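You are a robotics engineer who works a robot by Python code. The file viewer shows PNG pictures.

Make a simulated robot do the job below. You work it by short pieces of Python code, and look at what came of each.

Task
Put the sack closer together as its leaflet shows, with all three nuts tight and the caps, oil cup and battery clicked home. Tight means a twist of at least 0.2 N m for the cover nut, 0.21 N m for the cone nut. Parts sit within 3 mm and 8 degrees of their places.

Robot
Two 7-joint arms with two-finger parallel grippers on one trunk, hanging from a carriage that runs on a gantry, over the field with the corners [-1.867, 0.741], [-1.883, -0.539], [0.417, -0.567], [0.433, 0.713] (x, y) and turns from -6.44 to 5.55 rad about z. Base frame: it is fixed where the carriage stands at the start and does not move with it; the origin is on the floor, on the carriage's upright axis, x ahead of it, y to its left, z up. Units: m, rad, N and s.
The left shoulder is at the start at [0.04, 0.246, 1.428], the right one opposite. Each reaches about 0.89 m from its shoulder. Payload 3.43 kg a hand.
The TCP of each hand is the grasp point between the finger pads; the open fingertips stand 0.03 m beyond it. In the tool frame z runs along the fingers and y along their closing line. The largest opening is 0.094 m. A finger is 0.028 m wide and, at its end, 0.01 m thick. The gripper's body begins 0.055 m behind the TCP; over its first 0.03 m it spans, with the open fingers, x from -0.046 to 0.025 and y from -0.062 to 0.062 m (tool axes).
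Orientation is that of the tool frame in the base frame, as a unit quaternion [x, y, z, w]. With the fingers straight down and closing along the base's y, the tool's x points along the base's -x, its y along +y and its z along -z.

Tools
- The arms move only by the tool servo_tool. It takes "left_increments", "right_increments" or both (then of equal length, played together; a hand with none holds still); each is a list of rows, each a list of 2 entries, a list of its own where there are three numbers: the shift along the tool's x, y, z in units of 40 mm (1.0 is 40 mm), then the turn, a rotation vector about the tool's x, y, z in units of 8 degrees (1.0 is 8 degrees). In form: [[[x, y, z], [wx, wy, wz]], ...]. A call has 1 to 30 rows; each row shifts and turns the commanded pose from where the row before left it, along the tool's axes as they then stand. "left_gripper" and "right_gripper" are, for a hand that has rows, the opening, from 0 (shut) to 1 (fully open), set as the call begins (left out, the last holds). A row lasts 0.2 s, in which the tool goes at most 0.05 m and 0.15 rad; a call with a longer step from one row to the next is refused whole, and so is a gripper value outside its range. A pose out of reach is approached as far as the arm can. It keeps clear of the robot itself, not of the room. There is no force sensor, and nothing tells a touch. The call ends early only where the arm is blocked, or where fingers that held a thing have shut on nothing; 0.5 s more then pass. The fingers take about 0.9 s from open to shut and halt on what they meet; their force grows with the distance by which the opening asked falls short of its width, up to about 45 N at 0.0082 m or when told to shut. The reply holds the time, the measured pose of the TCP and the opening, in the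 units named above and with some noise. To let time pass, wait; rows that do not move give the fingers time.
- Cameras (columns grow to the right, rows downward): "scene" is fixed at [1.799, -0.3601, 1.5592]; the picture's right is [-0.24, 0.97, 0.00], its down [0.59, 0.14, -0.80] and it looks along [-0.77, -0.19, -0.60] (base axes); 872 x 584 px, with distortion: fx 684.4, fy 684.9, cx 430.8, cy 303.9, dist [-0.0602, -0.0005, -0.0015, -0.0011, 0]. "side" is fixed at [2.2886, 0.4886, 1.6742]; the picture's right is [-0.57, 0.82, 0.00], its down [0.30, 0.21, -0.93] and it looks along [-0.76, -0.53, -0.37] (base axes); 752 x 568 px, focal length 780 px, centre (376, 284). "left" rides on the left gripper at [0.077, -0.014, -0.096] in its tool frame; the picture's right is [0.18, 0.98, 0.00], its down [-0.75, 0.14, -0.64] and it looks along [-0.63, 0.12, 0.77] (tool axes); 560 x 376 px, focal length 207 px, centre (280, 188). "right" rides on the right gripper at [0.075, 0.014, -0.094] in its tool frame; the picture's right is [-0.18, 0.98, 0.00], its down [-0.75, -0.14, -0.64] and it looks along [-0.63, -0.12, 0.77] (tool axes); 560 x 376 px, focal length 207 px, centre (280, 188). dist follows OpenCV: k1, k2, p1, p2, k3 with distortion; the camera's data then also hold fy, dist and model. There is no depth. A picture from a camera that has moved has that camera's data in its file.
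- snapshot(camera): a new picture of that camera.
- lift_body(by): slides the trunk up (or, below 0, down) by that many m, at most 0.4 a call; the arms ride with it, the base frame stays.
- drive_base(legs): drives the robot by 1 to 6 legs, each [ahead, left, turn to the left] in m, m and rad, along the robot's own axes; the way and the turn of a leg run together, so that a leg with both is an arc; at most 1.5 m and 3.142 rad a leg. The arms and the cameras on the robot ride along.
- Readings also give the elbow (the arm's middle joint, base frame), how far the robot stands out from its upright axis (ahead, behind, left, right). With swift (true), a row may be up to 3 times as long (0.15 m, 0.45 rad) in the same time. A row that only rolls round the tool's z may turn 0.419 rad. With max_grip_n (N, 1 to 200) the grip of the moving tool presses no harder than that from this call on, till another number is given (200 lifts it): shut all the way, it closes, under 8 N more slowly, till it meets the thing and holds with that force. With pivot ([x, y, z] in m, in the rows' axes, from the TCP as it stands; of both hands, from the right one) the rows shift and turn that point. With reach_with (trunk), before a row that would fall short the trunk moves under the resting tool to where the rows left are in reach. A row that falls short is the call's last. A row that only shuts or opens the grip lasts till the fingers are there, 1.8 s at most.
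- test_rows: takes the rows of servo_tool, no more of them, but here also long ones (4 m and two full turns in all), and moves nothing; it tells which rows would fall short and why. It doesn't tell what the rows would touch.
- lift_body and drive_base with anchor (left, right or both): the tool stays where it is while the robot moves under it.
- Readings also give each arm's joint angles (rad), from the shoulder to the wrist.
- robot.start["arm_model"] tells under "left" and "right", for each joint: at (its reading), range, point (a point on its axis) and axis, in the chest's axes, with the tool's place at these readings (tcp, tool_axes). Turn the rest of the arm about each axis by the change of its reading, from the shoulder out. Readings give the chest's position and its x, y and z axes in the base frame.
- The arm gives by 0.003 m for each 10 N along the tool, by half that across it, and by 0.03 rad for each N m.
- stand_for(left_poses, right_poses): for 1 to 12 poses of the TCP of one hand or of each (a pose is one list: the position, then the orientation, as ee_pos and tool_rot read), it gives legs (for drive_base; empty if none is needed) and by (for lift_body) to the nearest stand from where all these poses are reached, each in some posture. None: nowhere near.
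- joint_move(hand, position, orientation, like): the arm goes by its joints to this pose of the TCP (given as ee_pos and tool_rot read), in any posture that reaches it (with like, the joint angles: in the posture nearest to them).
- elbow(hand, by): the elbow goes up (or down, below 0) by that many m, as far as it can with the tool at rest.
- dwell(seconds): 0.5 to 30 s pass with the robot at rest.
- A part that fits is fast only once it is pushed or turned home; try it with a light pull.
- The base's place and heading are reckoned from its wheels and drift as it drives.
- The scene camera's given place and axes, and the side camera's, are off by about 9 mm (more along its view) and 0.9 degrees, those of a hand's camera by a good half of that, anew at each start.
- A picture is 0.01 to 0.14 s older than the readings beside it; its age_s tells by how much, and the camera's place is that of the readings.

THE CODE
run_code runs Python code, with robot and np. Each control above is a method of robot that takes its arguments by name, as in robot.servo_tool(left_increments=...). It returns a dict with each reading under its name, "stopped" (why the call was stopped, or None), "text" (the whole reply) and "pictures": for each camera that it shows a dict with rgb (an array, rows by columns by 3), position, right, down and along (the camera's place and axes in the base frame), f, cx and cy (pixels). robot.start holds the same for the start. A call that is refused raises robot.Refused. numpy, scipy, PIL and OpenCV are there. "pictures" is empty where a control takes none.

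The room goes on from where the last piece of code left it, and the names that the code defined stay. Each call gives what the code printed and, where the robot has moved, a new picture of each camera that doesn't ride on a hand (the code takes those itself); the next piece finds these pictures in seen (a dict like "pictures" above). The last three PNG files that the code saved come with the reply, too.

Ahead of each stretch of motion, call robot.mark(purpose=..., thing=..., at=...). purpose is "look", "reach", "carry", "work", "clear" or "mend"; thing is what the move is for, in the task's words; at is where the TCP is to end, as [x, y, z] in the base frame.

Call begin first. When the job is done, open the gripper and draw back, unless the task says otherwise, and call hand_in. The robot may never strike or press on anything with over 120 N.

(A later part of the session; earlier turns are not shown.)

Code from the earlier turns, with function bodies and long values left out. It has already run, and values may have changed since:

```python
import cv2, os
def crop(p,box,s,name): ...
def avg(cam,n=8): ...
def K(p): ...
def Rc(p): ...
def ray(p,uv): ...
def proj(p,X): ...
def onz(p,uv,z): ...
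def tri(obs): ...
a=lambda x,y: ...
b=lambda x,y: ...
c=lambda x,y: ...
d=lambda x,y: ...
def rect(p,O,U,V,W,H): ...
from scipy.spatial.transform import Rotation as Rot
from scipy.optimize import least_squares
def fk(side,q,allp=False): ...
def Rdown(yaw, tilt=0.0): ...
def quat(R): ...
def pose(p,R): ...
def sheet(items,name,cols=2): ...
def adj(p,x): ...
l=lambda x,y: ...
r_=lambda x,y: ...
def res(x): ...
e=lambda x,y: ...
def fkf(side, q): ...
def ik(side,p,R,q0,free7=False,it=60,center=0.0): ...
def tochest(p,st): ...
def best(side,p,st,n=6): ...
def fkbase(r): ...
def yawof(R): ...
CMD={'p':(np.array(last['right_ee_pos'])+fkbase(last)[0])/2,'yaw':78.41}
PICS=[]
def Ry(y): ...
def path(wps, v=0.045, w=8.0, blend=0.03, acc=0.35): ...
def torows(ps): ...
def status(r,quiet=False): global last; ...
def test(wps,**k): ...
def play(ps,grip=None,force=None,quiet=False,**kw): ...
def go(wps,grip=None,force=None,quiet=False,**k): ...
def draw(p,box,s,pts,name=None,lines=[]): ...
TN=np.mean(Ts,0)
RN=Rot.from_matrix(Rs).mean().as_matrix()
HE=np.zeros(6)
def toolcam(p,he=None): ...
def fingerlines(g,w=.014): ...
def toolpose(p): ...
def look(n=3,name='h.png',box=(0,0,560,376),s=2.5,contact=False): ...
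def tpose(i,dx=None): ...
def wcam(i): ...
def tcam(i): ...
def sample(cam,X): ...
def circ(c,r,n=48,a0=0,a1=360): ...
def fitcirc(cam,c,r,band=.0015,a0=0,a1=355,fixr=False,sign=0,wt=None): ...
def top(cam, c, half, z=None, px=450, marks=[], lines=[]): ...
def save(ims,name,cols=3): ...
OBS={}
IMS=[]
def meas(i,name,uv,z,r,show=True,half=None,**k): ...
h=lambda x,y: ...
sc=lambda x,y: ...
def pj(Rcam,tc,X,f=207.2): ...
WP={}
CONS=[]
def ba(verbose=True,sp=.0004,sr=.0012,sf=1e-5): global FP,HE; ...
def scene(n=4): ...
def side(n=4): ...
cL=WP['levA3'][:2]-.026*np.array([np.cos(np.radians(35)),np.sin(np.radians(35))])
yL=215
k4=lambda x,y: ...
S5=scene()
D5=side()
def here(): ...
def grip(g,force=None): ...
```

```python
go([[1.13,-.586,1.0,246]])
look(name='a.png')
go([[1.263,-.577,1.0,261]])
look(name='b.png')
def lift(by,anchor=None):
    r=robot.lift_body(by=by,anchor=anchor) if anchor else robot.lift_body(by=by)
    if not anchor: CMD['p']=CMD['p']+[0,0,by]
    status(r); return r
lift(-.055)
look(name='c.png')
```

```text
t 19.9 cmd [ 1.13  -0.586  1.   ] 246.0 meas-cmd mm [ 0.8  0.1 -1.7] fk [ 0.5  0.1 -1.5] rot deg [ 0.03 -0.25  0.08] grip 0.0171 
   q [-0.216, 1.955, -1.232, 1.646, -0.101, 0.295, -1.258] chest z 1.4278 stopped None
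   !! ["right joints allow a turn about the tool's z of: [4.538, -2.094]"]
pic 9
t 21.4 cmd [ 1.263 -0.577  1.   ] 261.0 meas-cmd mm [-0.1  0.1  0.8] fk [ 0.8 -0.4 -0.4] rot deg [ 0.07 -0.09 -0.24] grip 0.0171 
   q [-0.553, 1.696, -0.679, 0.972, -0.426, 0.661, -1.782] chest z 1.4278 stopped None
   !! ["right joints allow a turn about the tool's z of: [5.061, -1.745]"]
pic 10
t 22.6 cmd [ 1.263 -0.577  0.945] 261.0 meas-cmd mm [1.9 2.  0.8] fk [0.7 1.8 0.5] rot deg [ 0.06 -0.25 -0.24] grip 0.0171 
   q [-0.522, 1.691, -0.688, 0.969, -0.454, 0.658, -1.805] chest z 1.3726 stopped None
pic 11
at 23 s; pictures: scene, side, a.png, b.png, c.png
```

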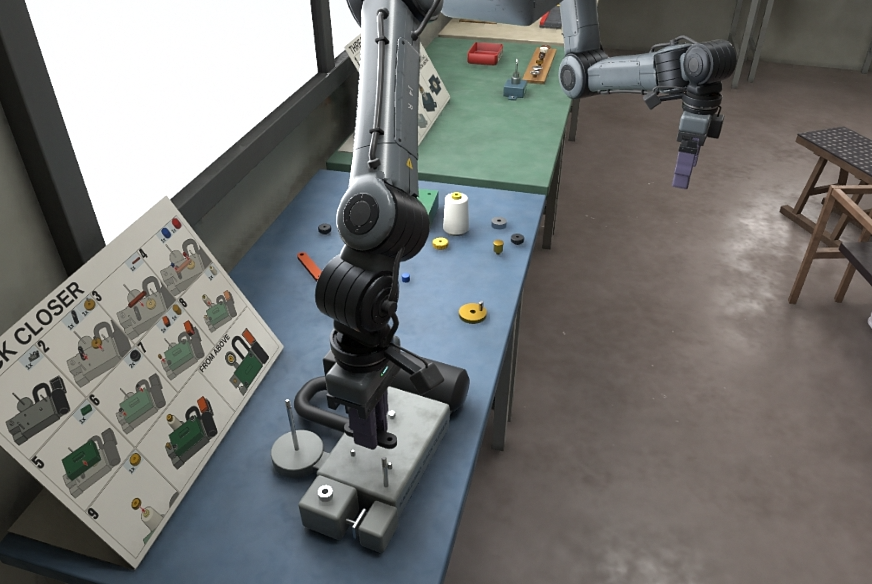

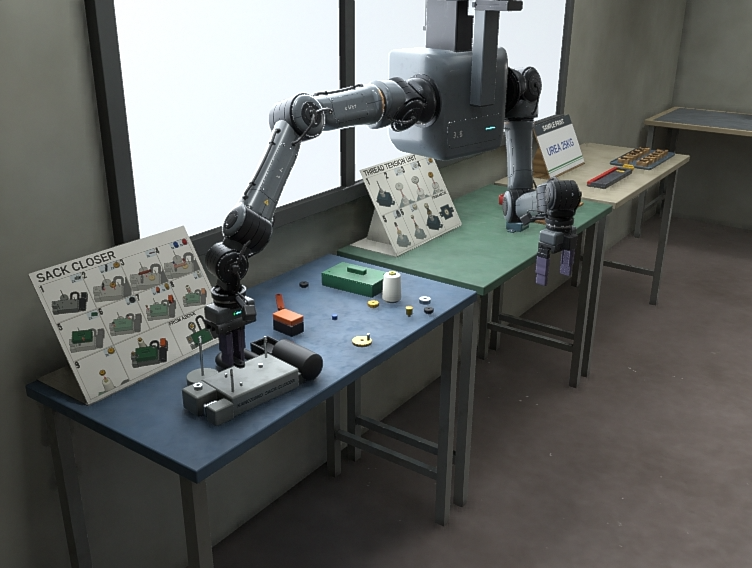

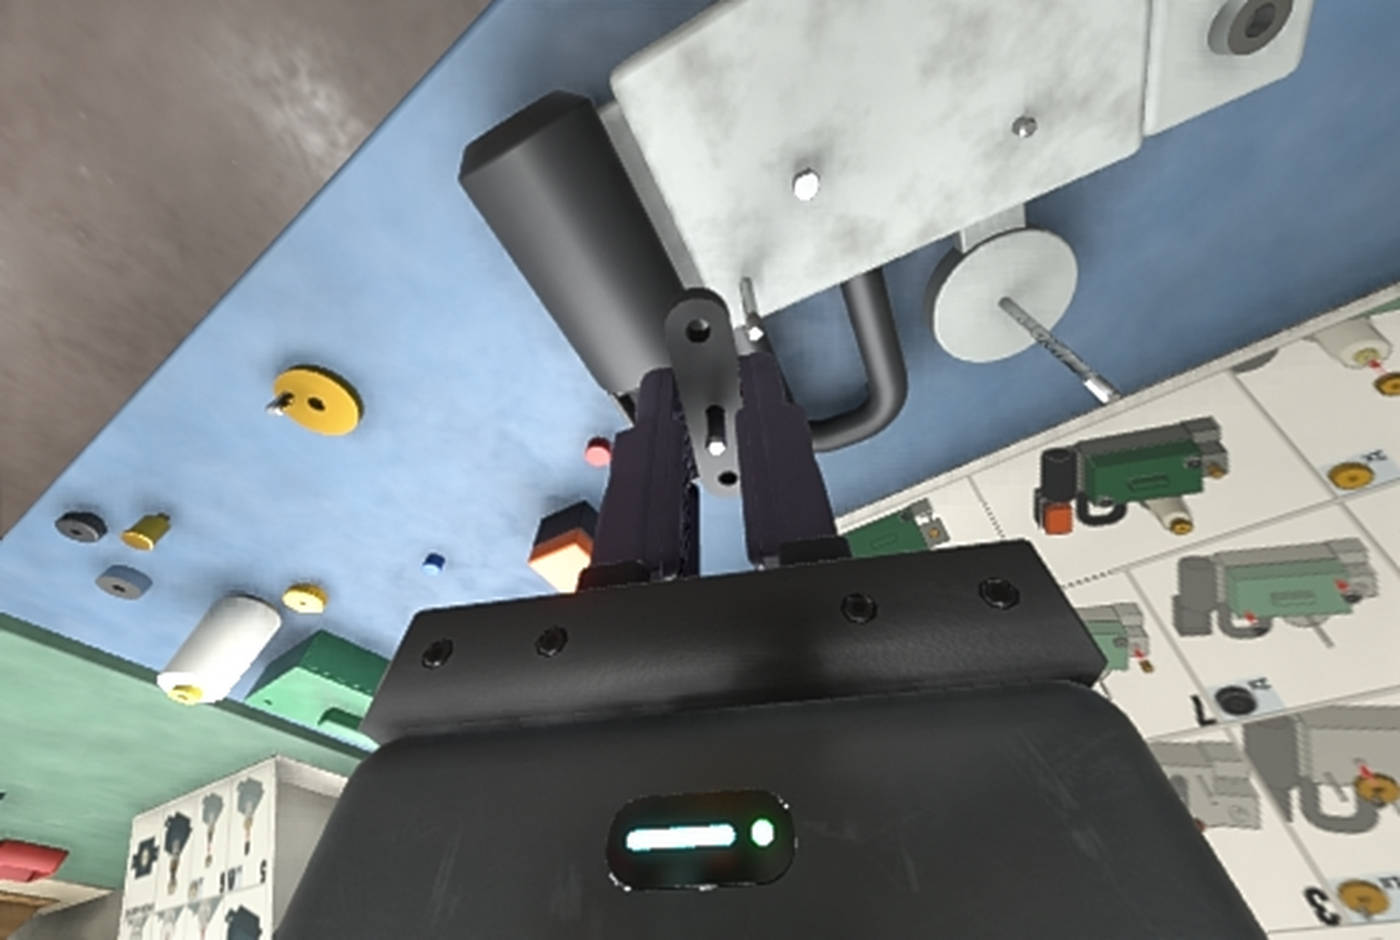

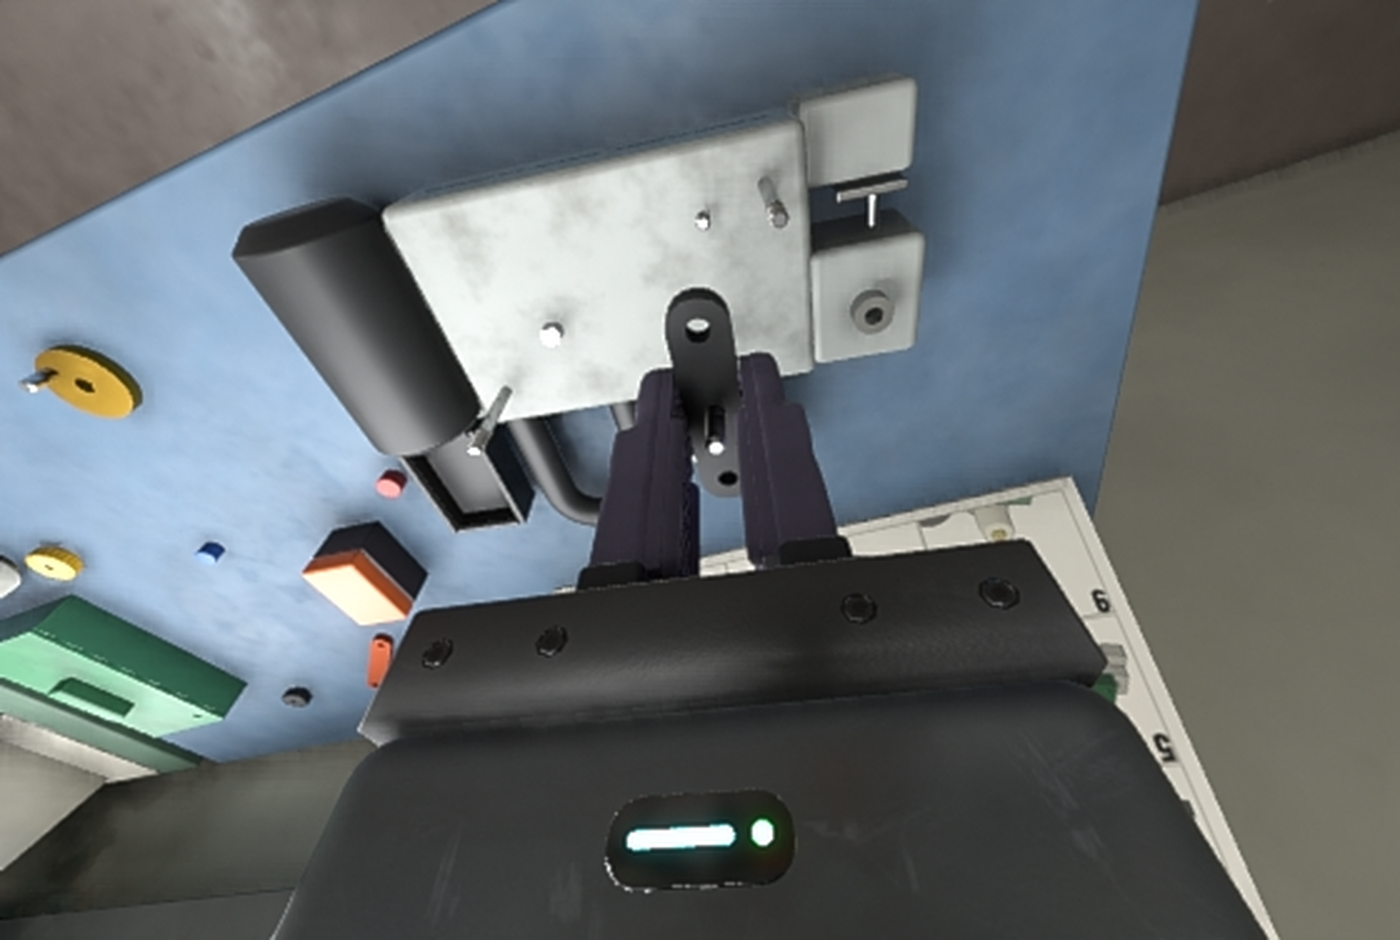

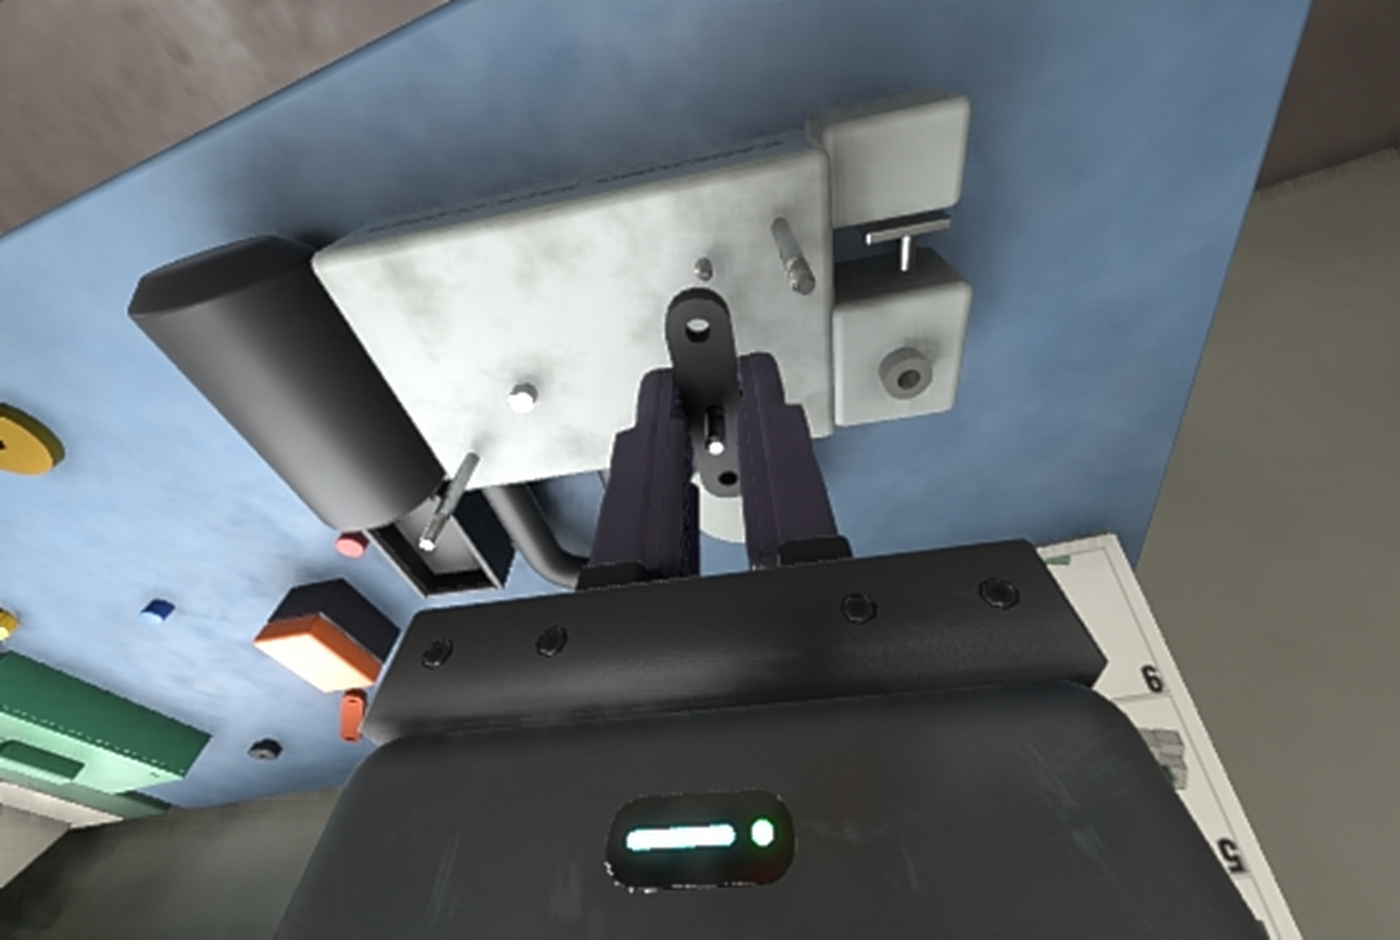

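```python
meas(8,'crH',WP['crO'],.826,.005);meas(8,'crO',WP['crO'],.826,.0242,band=.002,wt=[-1,0,0],show=False);meas(8,'crP',h(485,257),.842,.003,sign=-1,show=False)
meas(8,'nutR',h(336,509),.832,.0027,sign=1,show=False)
for i,uv in [(9,h(316,404)),(10,h(84,385))]: meas(i,'crO',uv,.826,.0242,band=.003,wt=[-1,0,0],a0=150,a1=440)
meas(8,'red',h(876,201),.831,.0075,wt=[-1,0,0])
for i,uv in [(9,h(807,186)),(10,h(550,337)),(11,h(521,402))]: meas(i,'shaft',uv,.876,.0037,sign=-1,band=.001)
for i,uv in [(9,h(1261,20)),(10,h(874,315)),(11,h(909,378))]: meas(i,'sock',uv,.877,.004,sign=1)
for i,uv in [(9,h(756,334)),(10,h(474,450)),(11,h(426,545))]: meas(i,'studA',uv,.92,.002,sign=-1,band=.001)
save(IMS,'a.png',5);IMS.clear()
save([top(wcam(i),onz(wcam(i),uv,z),.008,px=400) for i,uv,z in [(9,h(1025,127),.875),(10,h(703,222),.875),(11,h(704,272),.875),(10,h(780,218),.92),(11,h(804,284),.92),(9,h(1110,398),.931)]],'b.png')
```

```text
8 crH [ 0.876  -0.5235  0.826 ] r 4.90 e 0.13
8 crO [ 0.8761 -0.5236  0.826 ] r 24.22 e 0.14
8 crP [ 0.867  -0.5105  0.842 ] r 2.76 e 0.12
8 nutR [ 0.6236 -0.4828  0.832 ] r 2.58 e 0.10
9 crO [ 0.8756 -0.5237  0.826 ] r 24.67 e 0.22
10 crO [ 0.8765 -0.5239  0.826 ] r 24.96 e 0.29
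8 red [ 0.9949 -0.6529  0.831 ] r 7.81 e 0.13
9 shaft [ 1.1836 -0.5756  0.876 ] r 4.52 e 0.14
10 shaft [ 1.1843 -0.5759  0.876 ] r 4.76 e 0.21
11 shaft [ 1.1851 -0.5753  0.876 ] r 4.86 e 0.26
9 sock [ 1.3294 -0.6164  0.877 ] r 4.31 e 0.06
10 sock [ 1.3298 -0.6165  0.877 ] r 4.09 e 0.05
11 sock [ 1.3293 -0.6158  0.877 ] r 4.17 e 0.05
9 studA [ 1.1433 -0.5971  0.92  ] r 2.47 e 0.14
10 studA [ 1.1443 -0.5968  0.92  ] r 2.35 e 0.14
11 studA [ 1.1443 -0.5966  0.92  ] r 2.66 e 0.18
at 23 s; pictures: a.png, b.png
```

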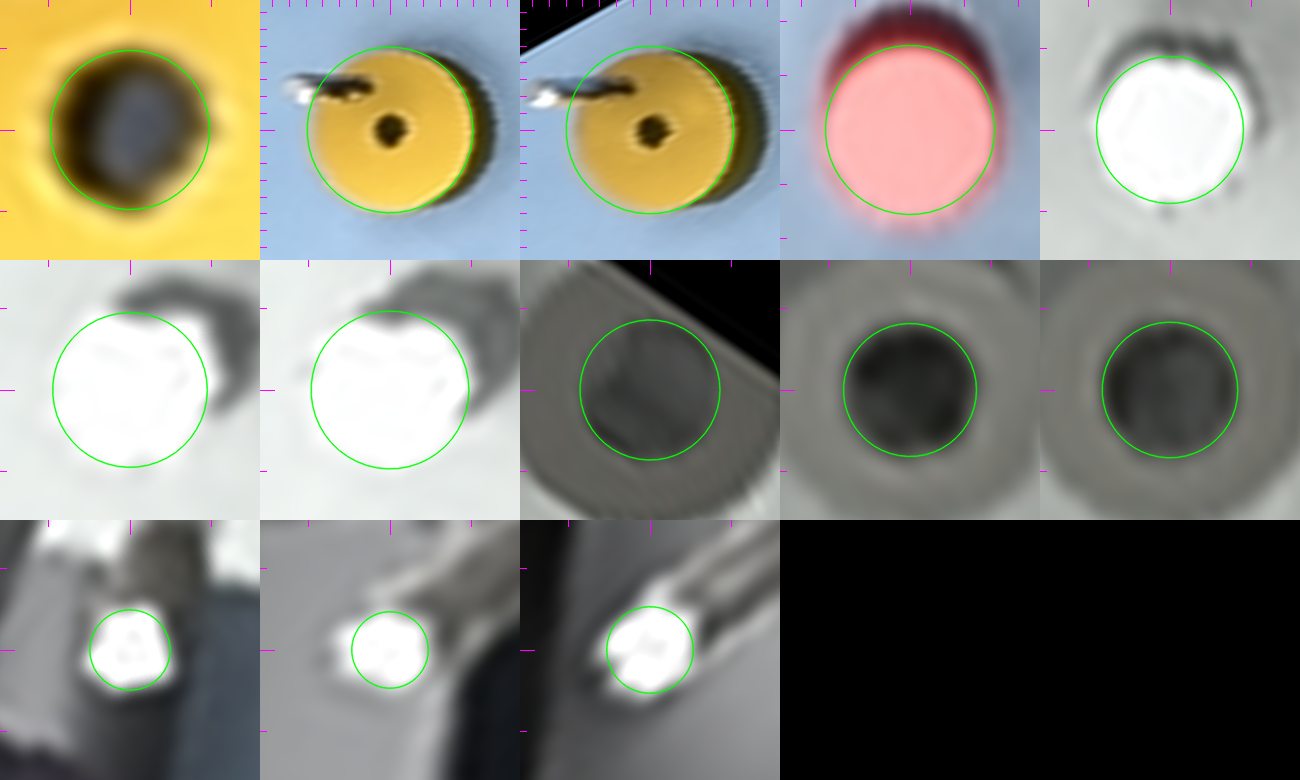

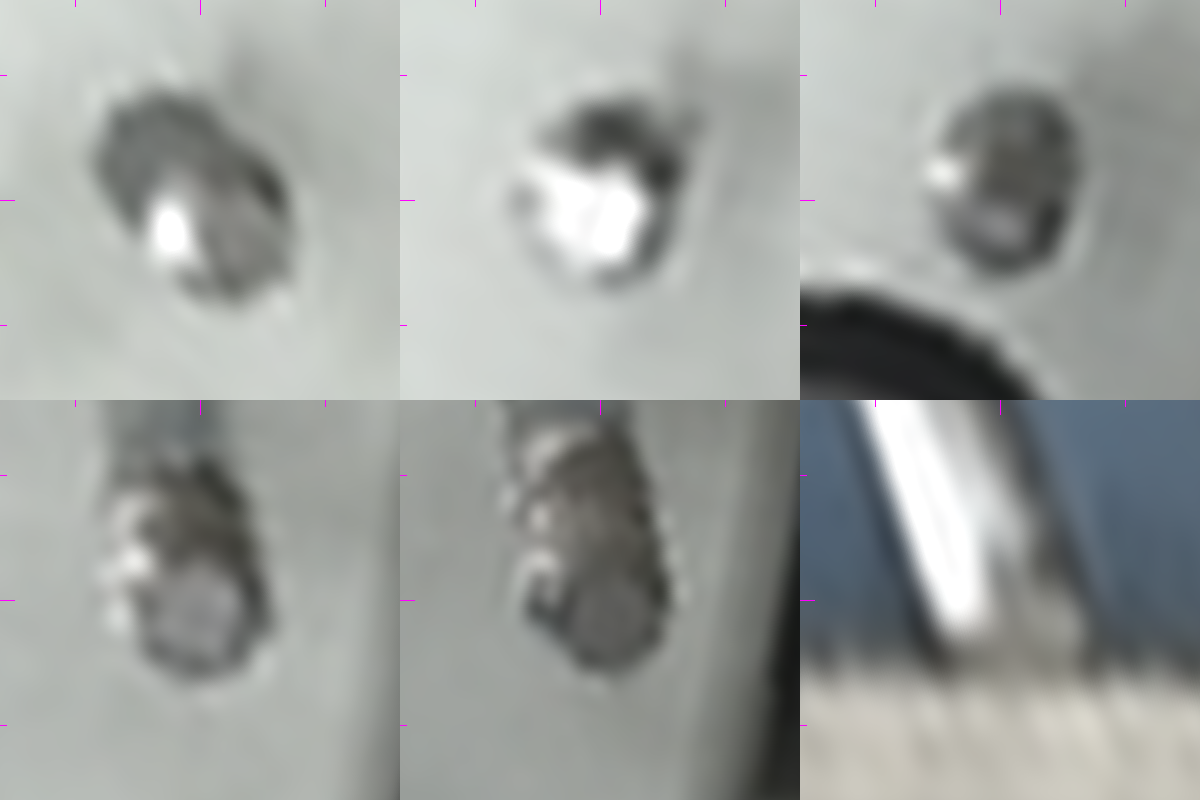

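```python
def pick(i,name,c,half,px,xy):
    X=np.array(c)+np.array([xy[0]-px/2,px/2-xy[1],0])*2*half/px; OBS[(i,name)]=proj(wcam(i),X); return X
for (i,uv,z),n,xy in zip([(9,h(1025,127),.875),(10,h(703,222),.875),(11,h(704,272),.875),(10,h(780,218),.92),(11,h(804,284),.92)],['p1','p2','p2','studB','studB'],[(194,197),(200,194),(206,184),(197,215),(209,222)]):
    pick(i,n,onz(wcam(i),uv,z),.008,400,xy)
for i in (9,10): 
    del OBS[(i,'crO')]; meas(i,'crH',WP['crO'],.826,.005,sign=1,band=.002,show=False)
ba(['levA','crO','crP','shaft','sock','studA','studB','p2','nutR'])
print([np.round(PICS[i]['dx']*1e3,1) for i in range(6,12)])
def tmeas(i,uv,z,r,show=True,**k):
    cam=tcam(i); c0=onz(cam,np.array(uv,float),z) if len(uv)==2 else np.array([uv[0],uv[1],z])
    c_,r2,e_=fitcirc(cam,c0,r,**k); print(i,'in hand',np.round(c_*1e3,2),'r %.2f e %.2f'%(r2*1e3,e_))
    if show: IMS.append(top(cam,c_,max(.008,r*1.6),px=260,marks=[(c_,r2)]))
    return c_
zt=tpose(7)[0][2]-WP['levA'][2]; print(zt)
for i in (7,11): A_=tmeas(i,h(697,331),zt,.003);B_=tmeas(i,h(728,478),zt,.003)
print('p1',onz(wcam(9),OBS[(9,'p1')],.871),'p2',[onz(wcam(i),OBS[(i,'p2')],.871) for i in (10,11)])
IMS.clear()
save([top(wcam(i),[1.23,-.58,.868],.13,px=700) for i in (10,11)],'a.png')
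```

```text
9 crH [ 0.8759 -0.524   0.826 ] r 4.83 e 0.15
10 crH [ 0.8775 -0.5245  0.826 ] r 4.83 e 0.18
cost 27.7 dof 90 HE [ -4.65  -1.92 -12.79  -6.9   -0.76   1.15] sd [0.2  0.47 0.81 2.59 1.18 0.85] finger [13.76  0.32 29.87] f 0.0 0.0
  levA [ 0.8065 -0.5419  0.8259] [0.6  0.3  1.36] [(1, 0.09), (2, 0.1)]
  crP [ 0.8671 -0.5099  0.8418] [0.42 0.3  1.19] [(1, 0.11), (4, 0.13), (5, 0.09), (8, 0.07)]
  crO [ 0.8764 -0.5227  0.8257] [0.38 0.25 1.08] [(1, 0.2), (2, 0.07), (3, 0.11), (4, 0.42), (5, 0.28), (6, 0.29), (8, 0.23)]
  nutR [ 0.6231 -0.482   0.8314] [1.82 0.54 1.6 ] [(1, 0.23), (4, 0.17), (5, 0.08), (8, 0.13)]
  shaft [ 1.1838 -0.5757  0.8746] [0.44 0.54 1.29] [(9, 0.1), (10, 0.21), (11, 0.16)]
  sock [ 1.3297 -0.6163  0.8766] [0.53 0.88 1.45] [(9, 0.08), (10, 0.18), (11, 0.25)]
  studA [ 1.1434 -0.5968  0.9195] [0.57 0.6  1.17] [(9, 0.08), (10, 0.23), (11, 0.09)]
  p2 [ 1.269  -0.5532  0.8687] [0.55 1.46 4.78] [(10, 0.06), (11, 0.05)]
  studB [ 1.2972 -0.5482  0.9219] [0.38 1.11 2.87] [(10, 0.05), (11, 0.03)]
[array([ 0.3,  0.7,  0.5,  0.4, -0.2, -0.1]), array([0., 0., 0., 0., 0., 0.]), array([-0. ,  0. , -0. ,  0. , -0.1,  0.5]), array([ 0. ,  0.1, -0.4, -0. , -0. ,  0.1]), array([ 0.1,  0.1,  0. ,  0.3,  0.3, -0.6]), array([ 0. ,  0.1,  0.2, -0. , -0.3, -0.1])]
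0.025450208976513955
7 in hand [25.11 -0.21 25.45] r 3.28 e 0.05
7 in hand [-28.04  -0.16  25.45] r 3.05 e 0.09
11 in hand [25.16 -0.23 25.45] r 3.35 e 0.09
11 in hand [-28.03  -0.15  25.45] r 3.07 e 0.08
p1 [ 1.2607 -0.6051  0.871 ] p2 [array([ 1.2692, -0.5526,  0.871 ]), array([ 1.2693, -0.5525,  0.871 ])]
at 23 s; pictures: a.png
```

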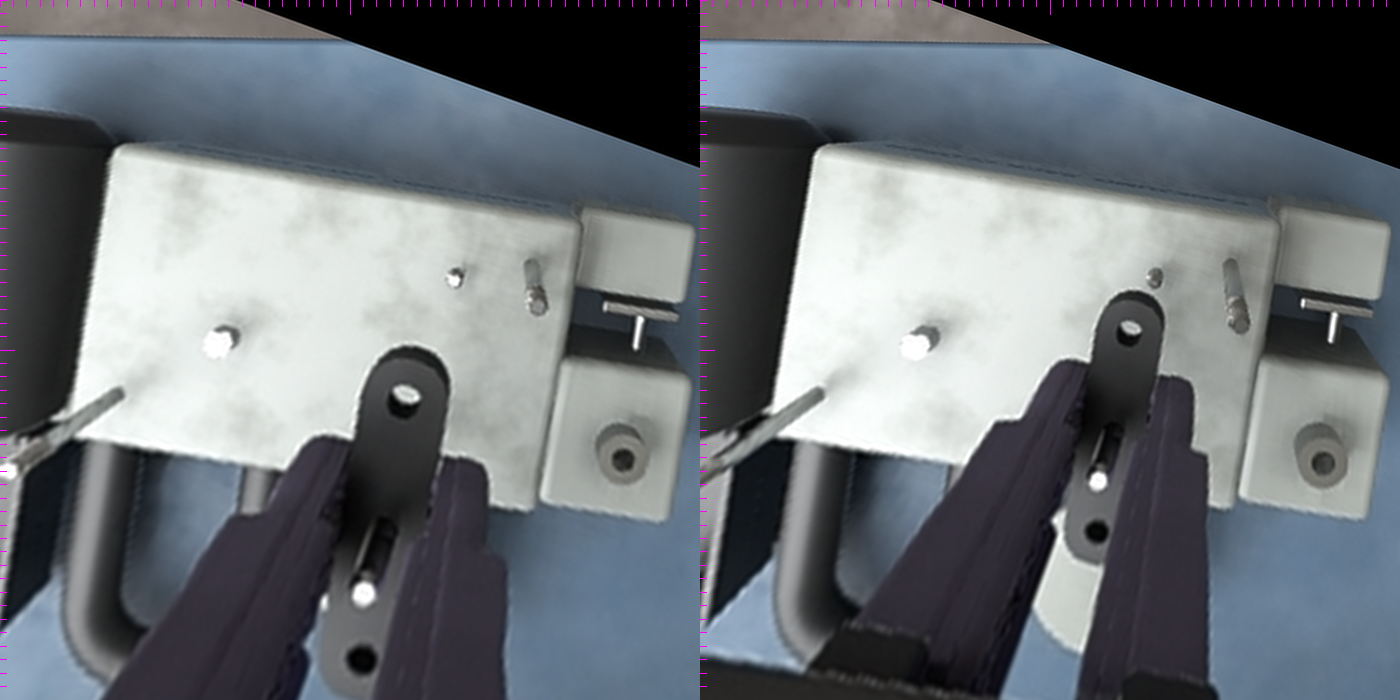

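```python
ZB=.867
WP['p1']=np.array([1.2607,-.6051,.871]); WP['p2']=np.array([1.26925,-.55255,.871])
CONS.append(lambda D_:(D_['p2'][2]-(D_['sock'][2]-.0056))/.0007)
def aim(i,target,inhand,yaw,z):
    # command that brings the in-hand point over target, from the pose found for picture i
    t,R=tpose(i); g=PICS[i]['log']; ey=(yawof(R)-g['yaw']+180)%360-180
    Rn=Rot.from_euler('z',yaw-yawof(R),degrees=True).as_matrix()@R
    want=np.array(target[:2])-(Rn@inhand)[:2]
    return [*(want-(t-g['cmd'])[:2]),z,yaw-ey]
def loc(i,sp=.0015,sr=.0012):
    O=[(WP[n],u,n) for (j,n),u in OBS.items() if j==i and n in WP]
    Rk=RN@cv2.Rodrigues(HE[3:6])[0]; tk=TN+RN@HE[:3]
    def f(x):
        t,R=tpose(i,x); return np.concatenate([(pj(R@Rk,t+R@tk,X)-u)/.25 for X,u,n in O]+[x[:3]/[sp,sp,.0005],x[3:]/sr])
    s=least_squares(f,np.zeros(6),x_scale=.001,loss='soft_l1'); PICS[i]['dx']=s.x
    print('loc',i,np.round(s.x*1e3,2),[(n,round(float(np.linalg.norm(s.fun[2*k:2*k+2])*.25),2)) for k,(X,u,n) in enumerate(O)])
def err(i,target,inhand):
    t,R=tpose(i); e_=t+R@inhand; print('in-hand point at',e_,'off target mm',np.round((e_[:2]-np.array(target[:2]))*1e3,2),'yaw',round(yawof(R)%360,2)); return e_
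levC=(WP['p1']+WP['p2'])/2; IH=(A_+B_)/2
w=aim(11,levC,IH,260.7,.9095); print(w)
go([w],v=.02)
look(name='a.png',box=(140,40,420,260),s=4)
meas(12,'sock',WP['sock'],WP['sock'][2],.0042,sign=1);meas(12,'shaft',WP['shaft'],WP['shaft'][2],.0045,sign=-1,band=.001)
loc(12); err(12,levC,IH)
IMS.append(top(wcam(12),WP['studB'],.008,px=260,marks=[(WP['studB'],.002)])); IMS.append(top(wcam(12),WP['p2'],.015,px=260,marks=[(WP['p2'],.0027)]))
save(IMS,'b.png',4);IMS.clear()
```

```text
[np.float64(1.2645070537401777), np.float64(-0.5786792667320209), 0.9095, np.float64(260.9080586599591)]
t 25.6 cmd [ 1.2645 -0.5787  0.9095] 260.9 meas-cmd mm [0.5 0.6 0. ] fk [0.8 1.  0.2] rot deg [ 0.07 -0.09 -0.15] grip 0.0171 
   q [0.351, 1.487, -1.316, 0.738, -0.75, 0.583, -2.114] chest z 1.3723 stopped None
   !! ["right joints allow a turn about the tool's z of: [5.76, -0.873]"]
pic 12
12 sock [ 1.3298 -0.6168  0.8766] r 4.18 e 0.05
12 shaft [ 1.1834 -0.5764  0.8746] r 4.96 e 0.25
loc 12 [ 0.05  0.43 -0.3  -0.03 -0.29 -0.38] [('sock', 0.1), ('shaft', 0.16)]
in-hand point at [ 1.2646 -0.5792  0.8838] off target mm [-0.4  -0.34] yaw 260.75
at 26 s; pictures: scene, side, a.png, b.png
```

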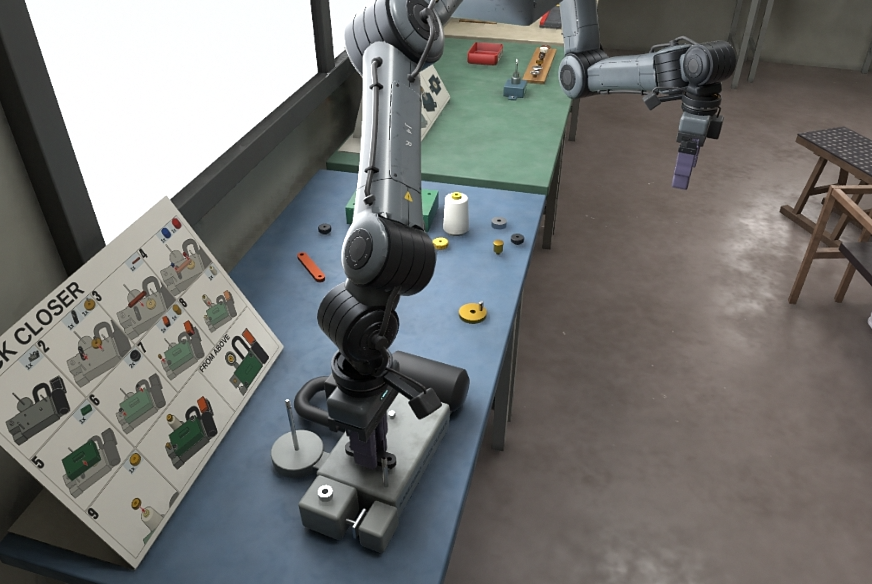

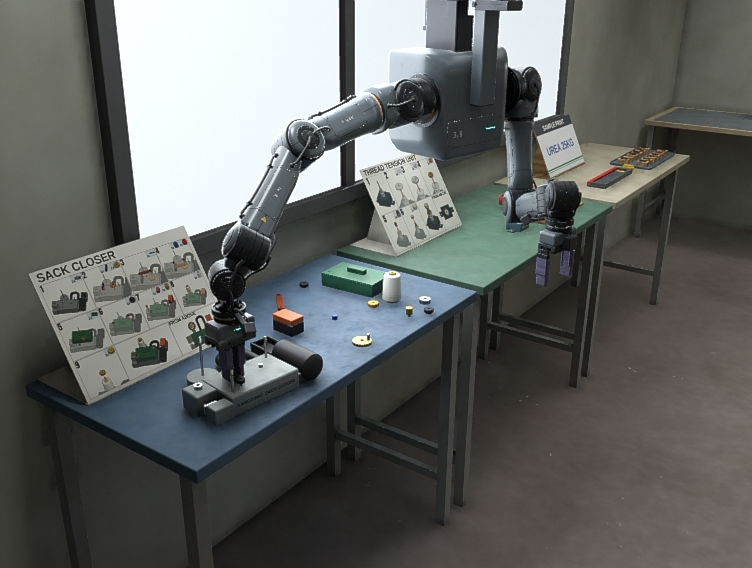

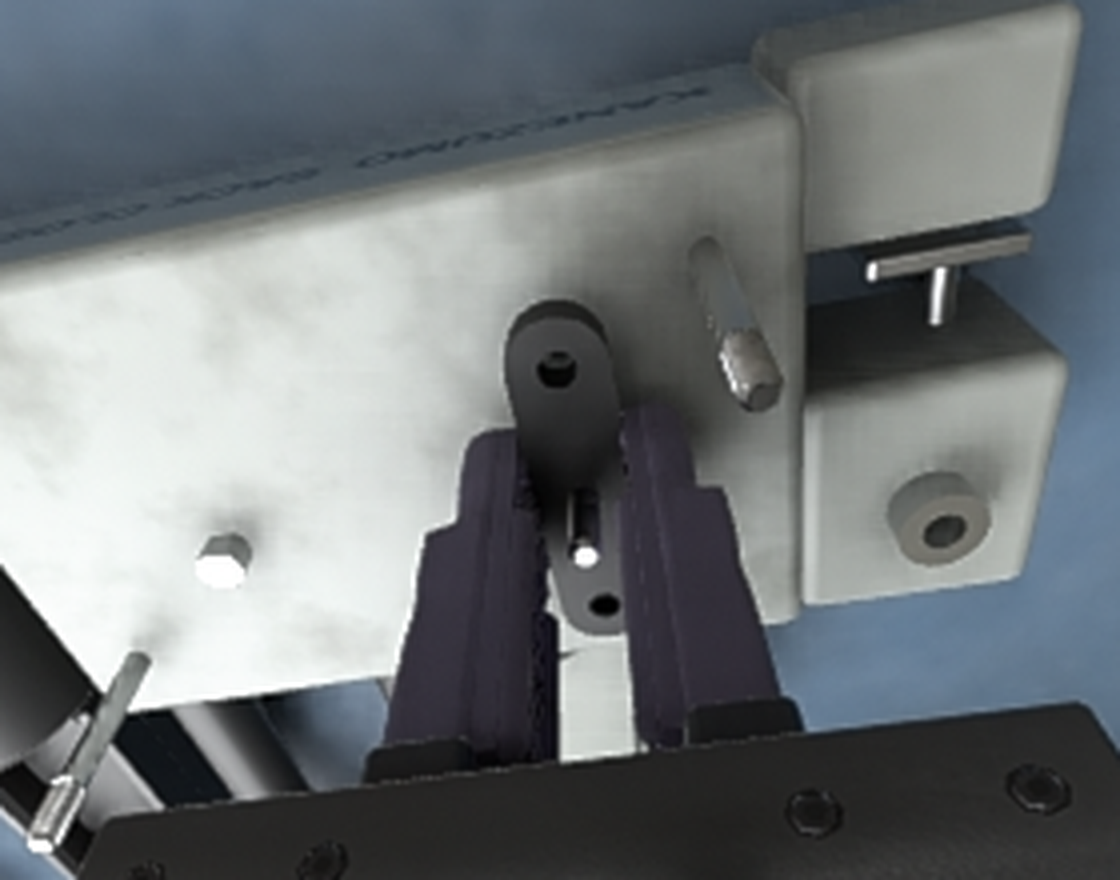

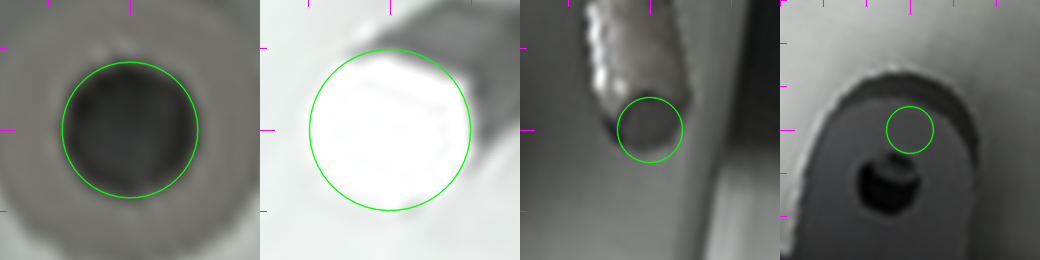

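```python
w=aim(12,levC,IH,260.7,.8978)
go([[w[0],w[1],.9075,w[3]],w],v=.004,blend=.001)
look(name='a.png',box=(140,40,420,260),s=4,contact=True)
meas(13,'sock',WP['sock'],WP['sock'][2],.0042,sign=1);meas(13,'shaft',WP['shaft'],WP['shaft'][2],.0045,sign=-1,band=.001)
loc(13); err(13,levC,IH);tmeas(13,h(728,478),zt,.003);IMS.clear()
save([draw(scene(),(335,435,415,505),8,[]),draw(side(),(200,350,280,420),8,[])],'b.png')
```

```text
t 26.7 cmd [ 1.2649 -0.5783  0.8978] 260.9 meas-cmd mm [0.9 0.2 4. ] fk [1.6 1.4 3.6] rot deg [ 0.15 -0.17 -0.26] grip 0.0171 
   q [0.358, 1.452, -1.323, 0.689, -0.75, 0.592, -2.126] chest z 1.3726 stopped None
   !! ["right joints allow a turn about the tool's z of: [5.585, -1.047]"]
pic 13
13 sock [ 1.3306 -0.6165  0.8766] r 4.22 e 0.05
13 shaft [ 1.1834 -0.5761  0.8746] r 4.81 e 0.20
loc 13 [-0.54 -0.4  -0.88 -0.06 -0.42 -0.52] [('sock', 0.16), ('shaft', 0.25)]
in-hand point at [ 1.2653 -0.5793  0.8753] off target mm [ 0.32 -0.44] yaw 260.6
13 in hand [-27.72  -0.55  25.45] r 2.14 e 0.09
at 27 s; pictures: scene, side, a.png, b.png
```

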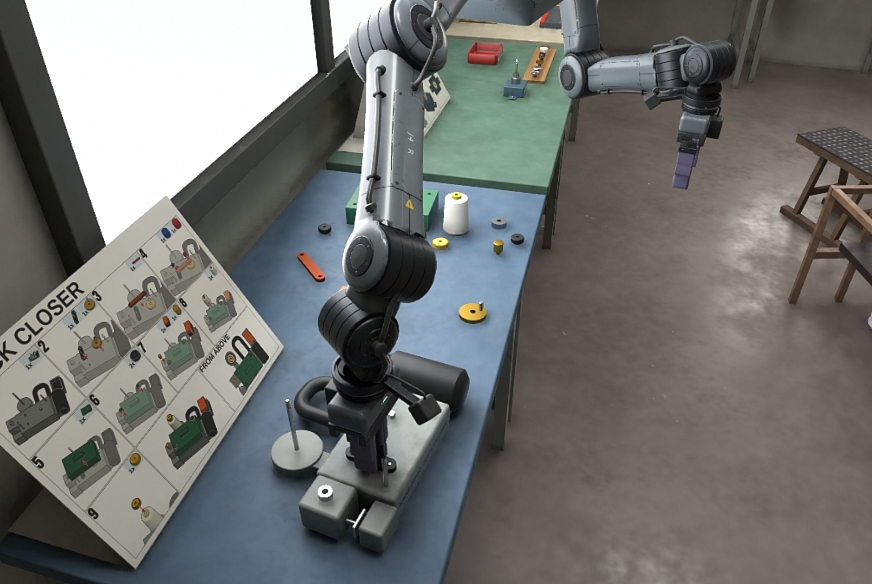

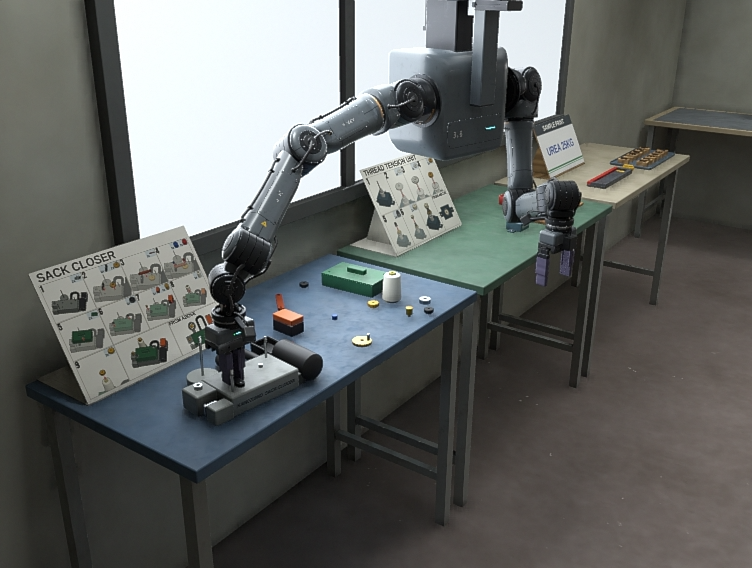

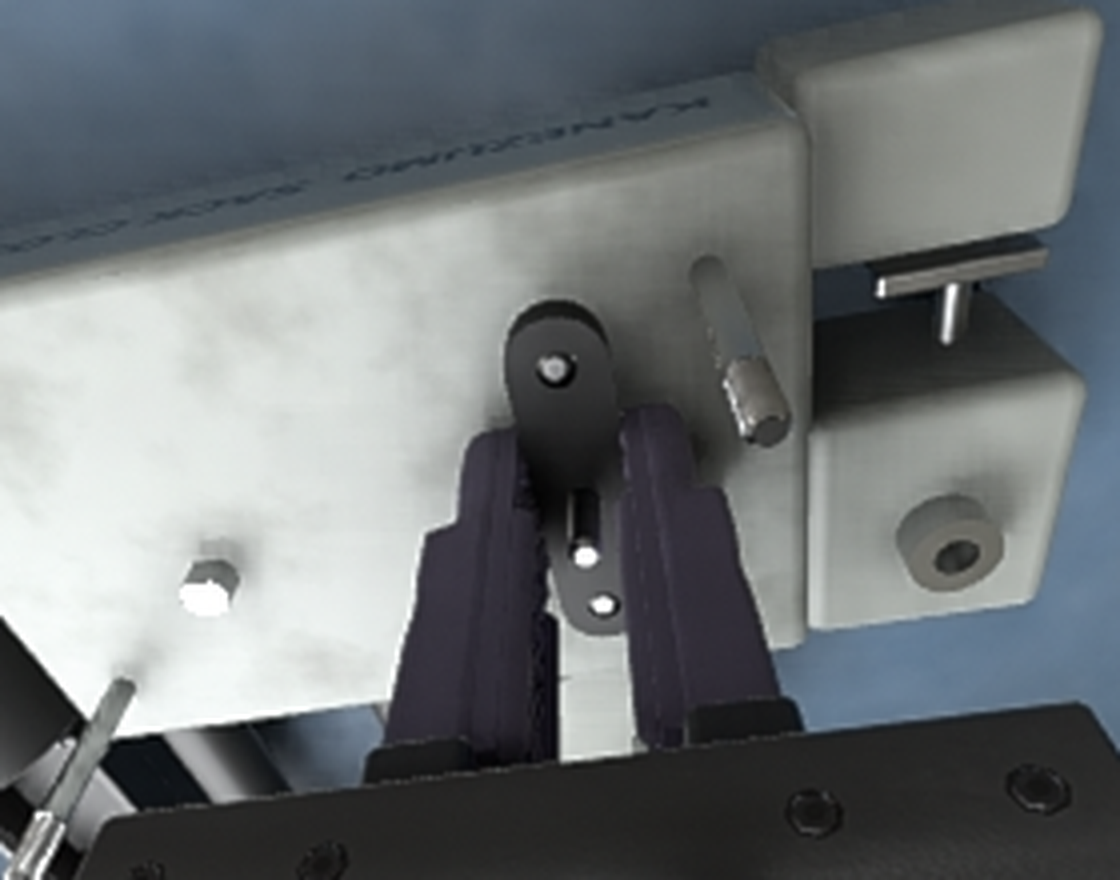

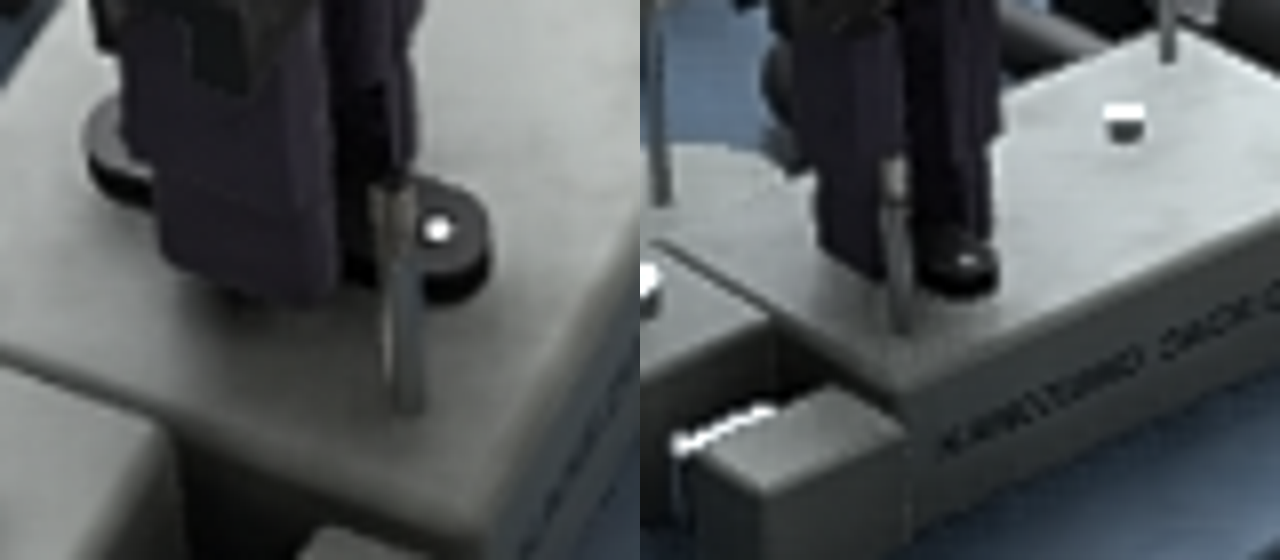

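```python
robot.mark(purpose='clear',thing='lever',at=[1.22,-.575,.975])
p0=here()
play(np.array([[p0[0],p0[1],.8995,p0[3]]]*4),grip=.36)
go([[p0[0],p0[1],.965,p0[3]],[1.20,-.572,.972,240]],blend=.025)
look(name='a.png')
robot.mark(purpose='reach',thing='crank disc',at=[.8764,-.5227,.851])
go([[1.0,-.54,.972,165],[.8764,-.5227,.93,126],[.8764,-.5227,.885,126]],grip=.72)
look(name='b.png')
```

```text
t 27.5 cmd [ 1.2649 -0.5783  0.8995] 260.9 meas-cmd mm [-0.4  1.1  1.6] fk [-0.3  2.  -0.2] rot deg [ 0.07 -0.09 -0.26] grip 0.034 
   q [0.351, 1.454, -1.319, 0.7, -0.744, 0.588, -2.119] chest z 1.3723 stopped None
   !! ["right joints allow a turn about the tool's z of: [5.585, -1.047]"]
t 29.2 cmd [ 1.2   -0.572  0.972] 240.0 meas-cmd mm [0.4 0.8 0. ] fk [1.2 0.2 1.9] rot deg [-0.1  -0.06 -0.25] grip 0.034 
   q [0.52, 1.833, -1.478, 1.344, -0.675, 0.407, -1.522] chest z 1.3749 stopped None
   !! ["right joints allow a turn about the tool's z of: [4.887, -2.443]"]
pic 14
t 33.0 cmd [ 0.8764 -0.5227  0.885 ] 126.0 meas-cmd mm [-2.4 -0.2  0.6] fk [-1.8  0.   0.4] rot deg [-0.21 -0.15 -0.  ] grip 0.0672 
   q [0.773, 1.719, -1.913, 2.217, -0.497, -0.482, 0.929] chest z 1.3733 stopped None
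   !! ["right joints allow a turn about the tool's z of: [2.094, -3.84]"]
pic 15
at 33 s; pictures: scene, side, a.png, b.png
```

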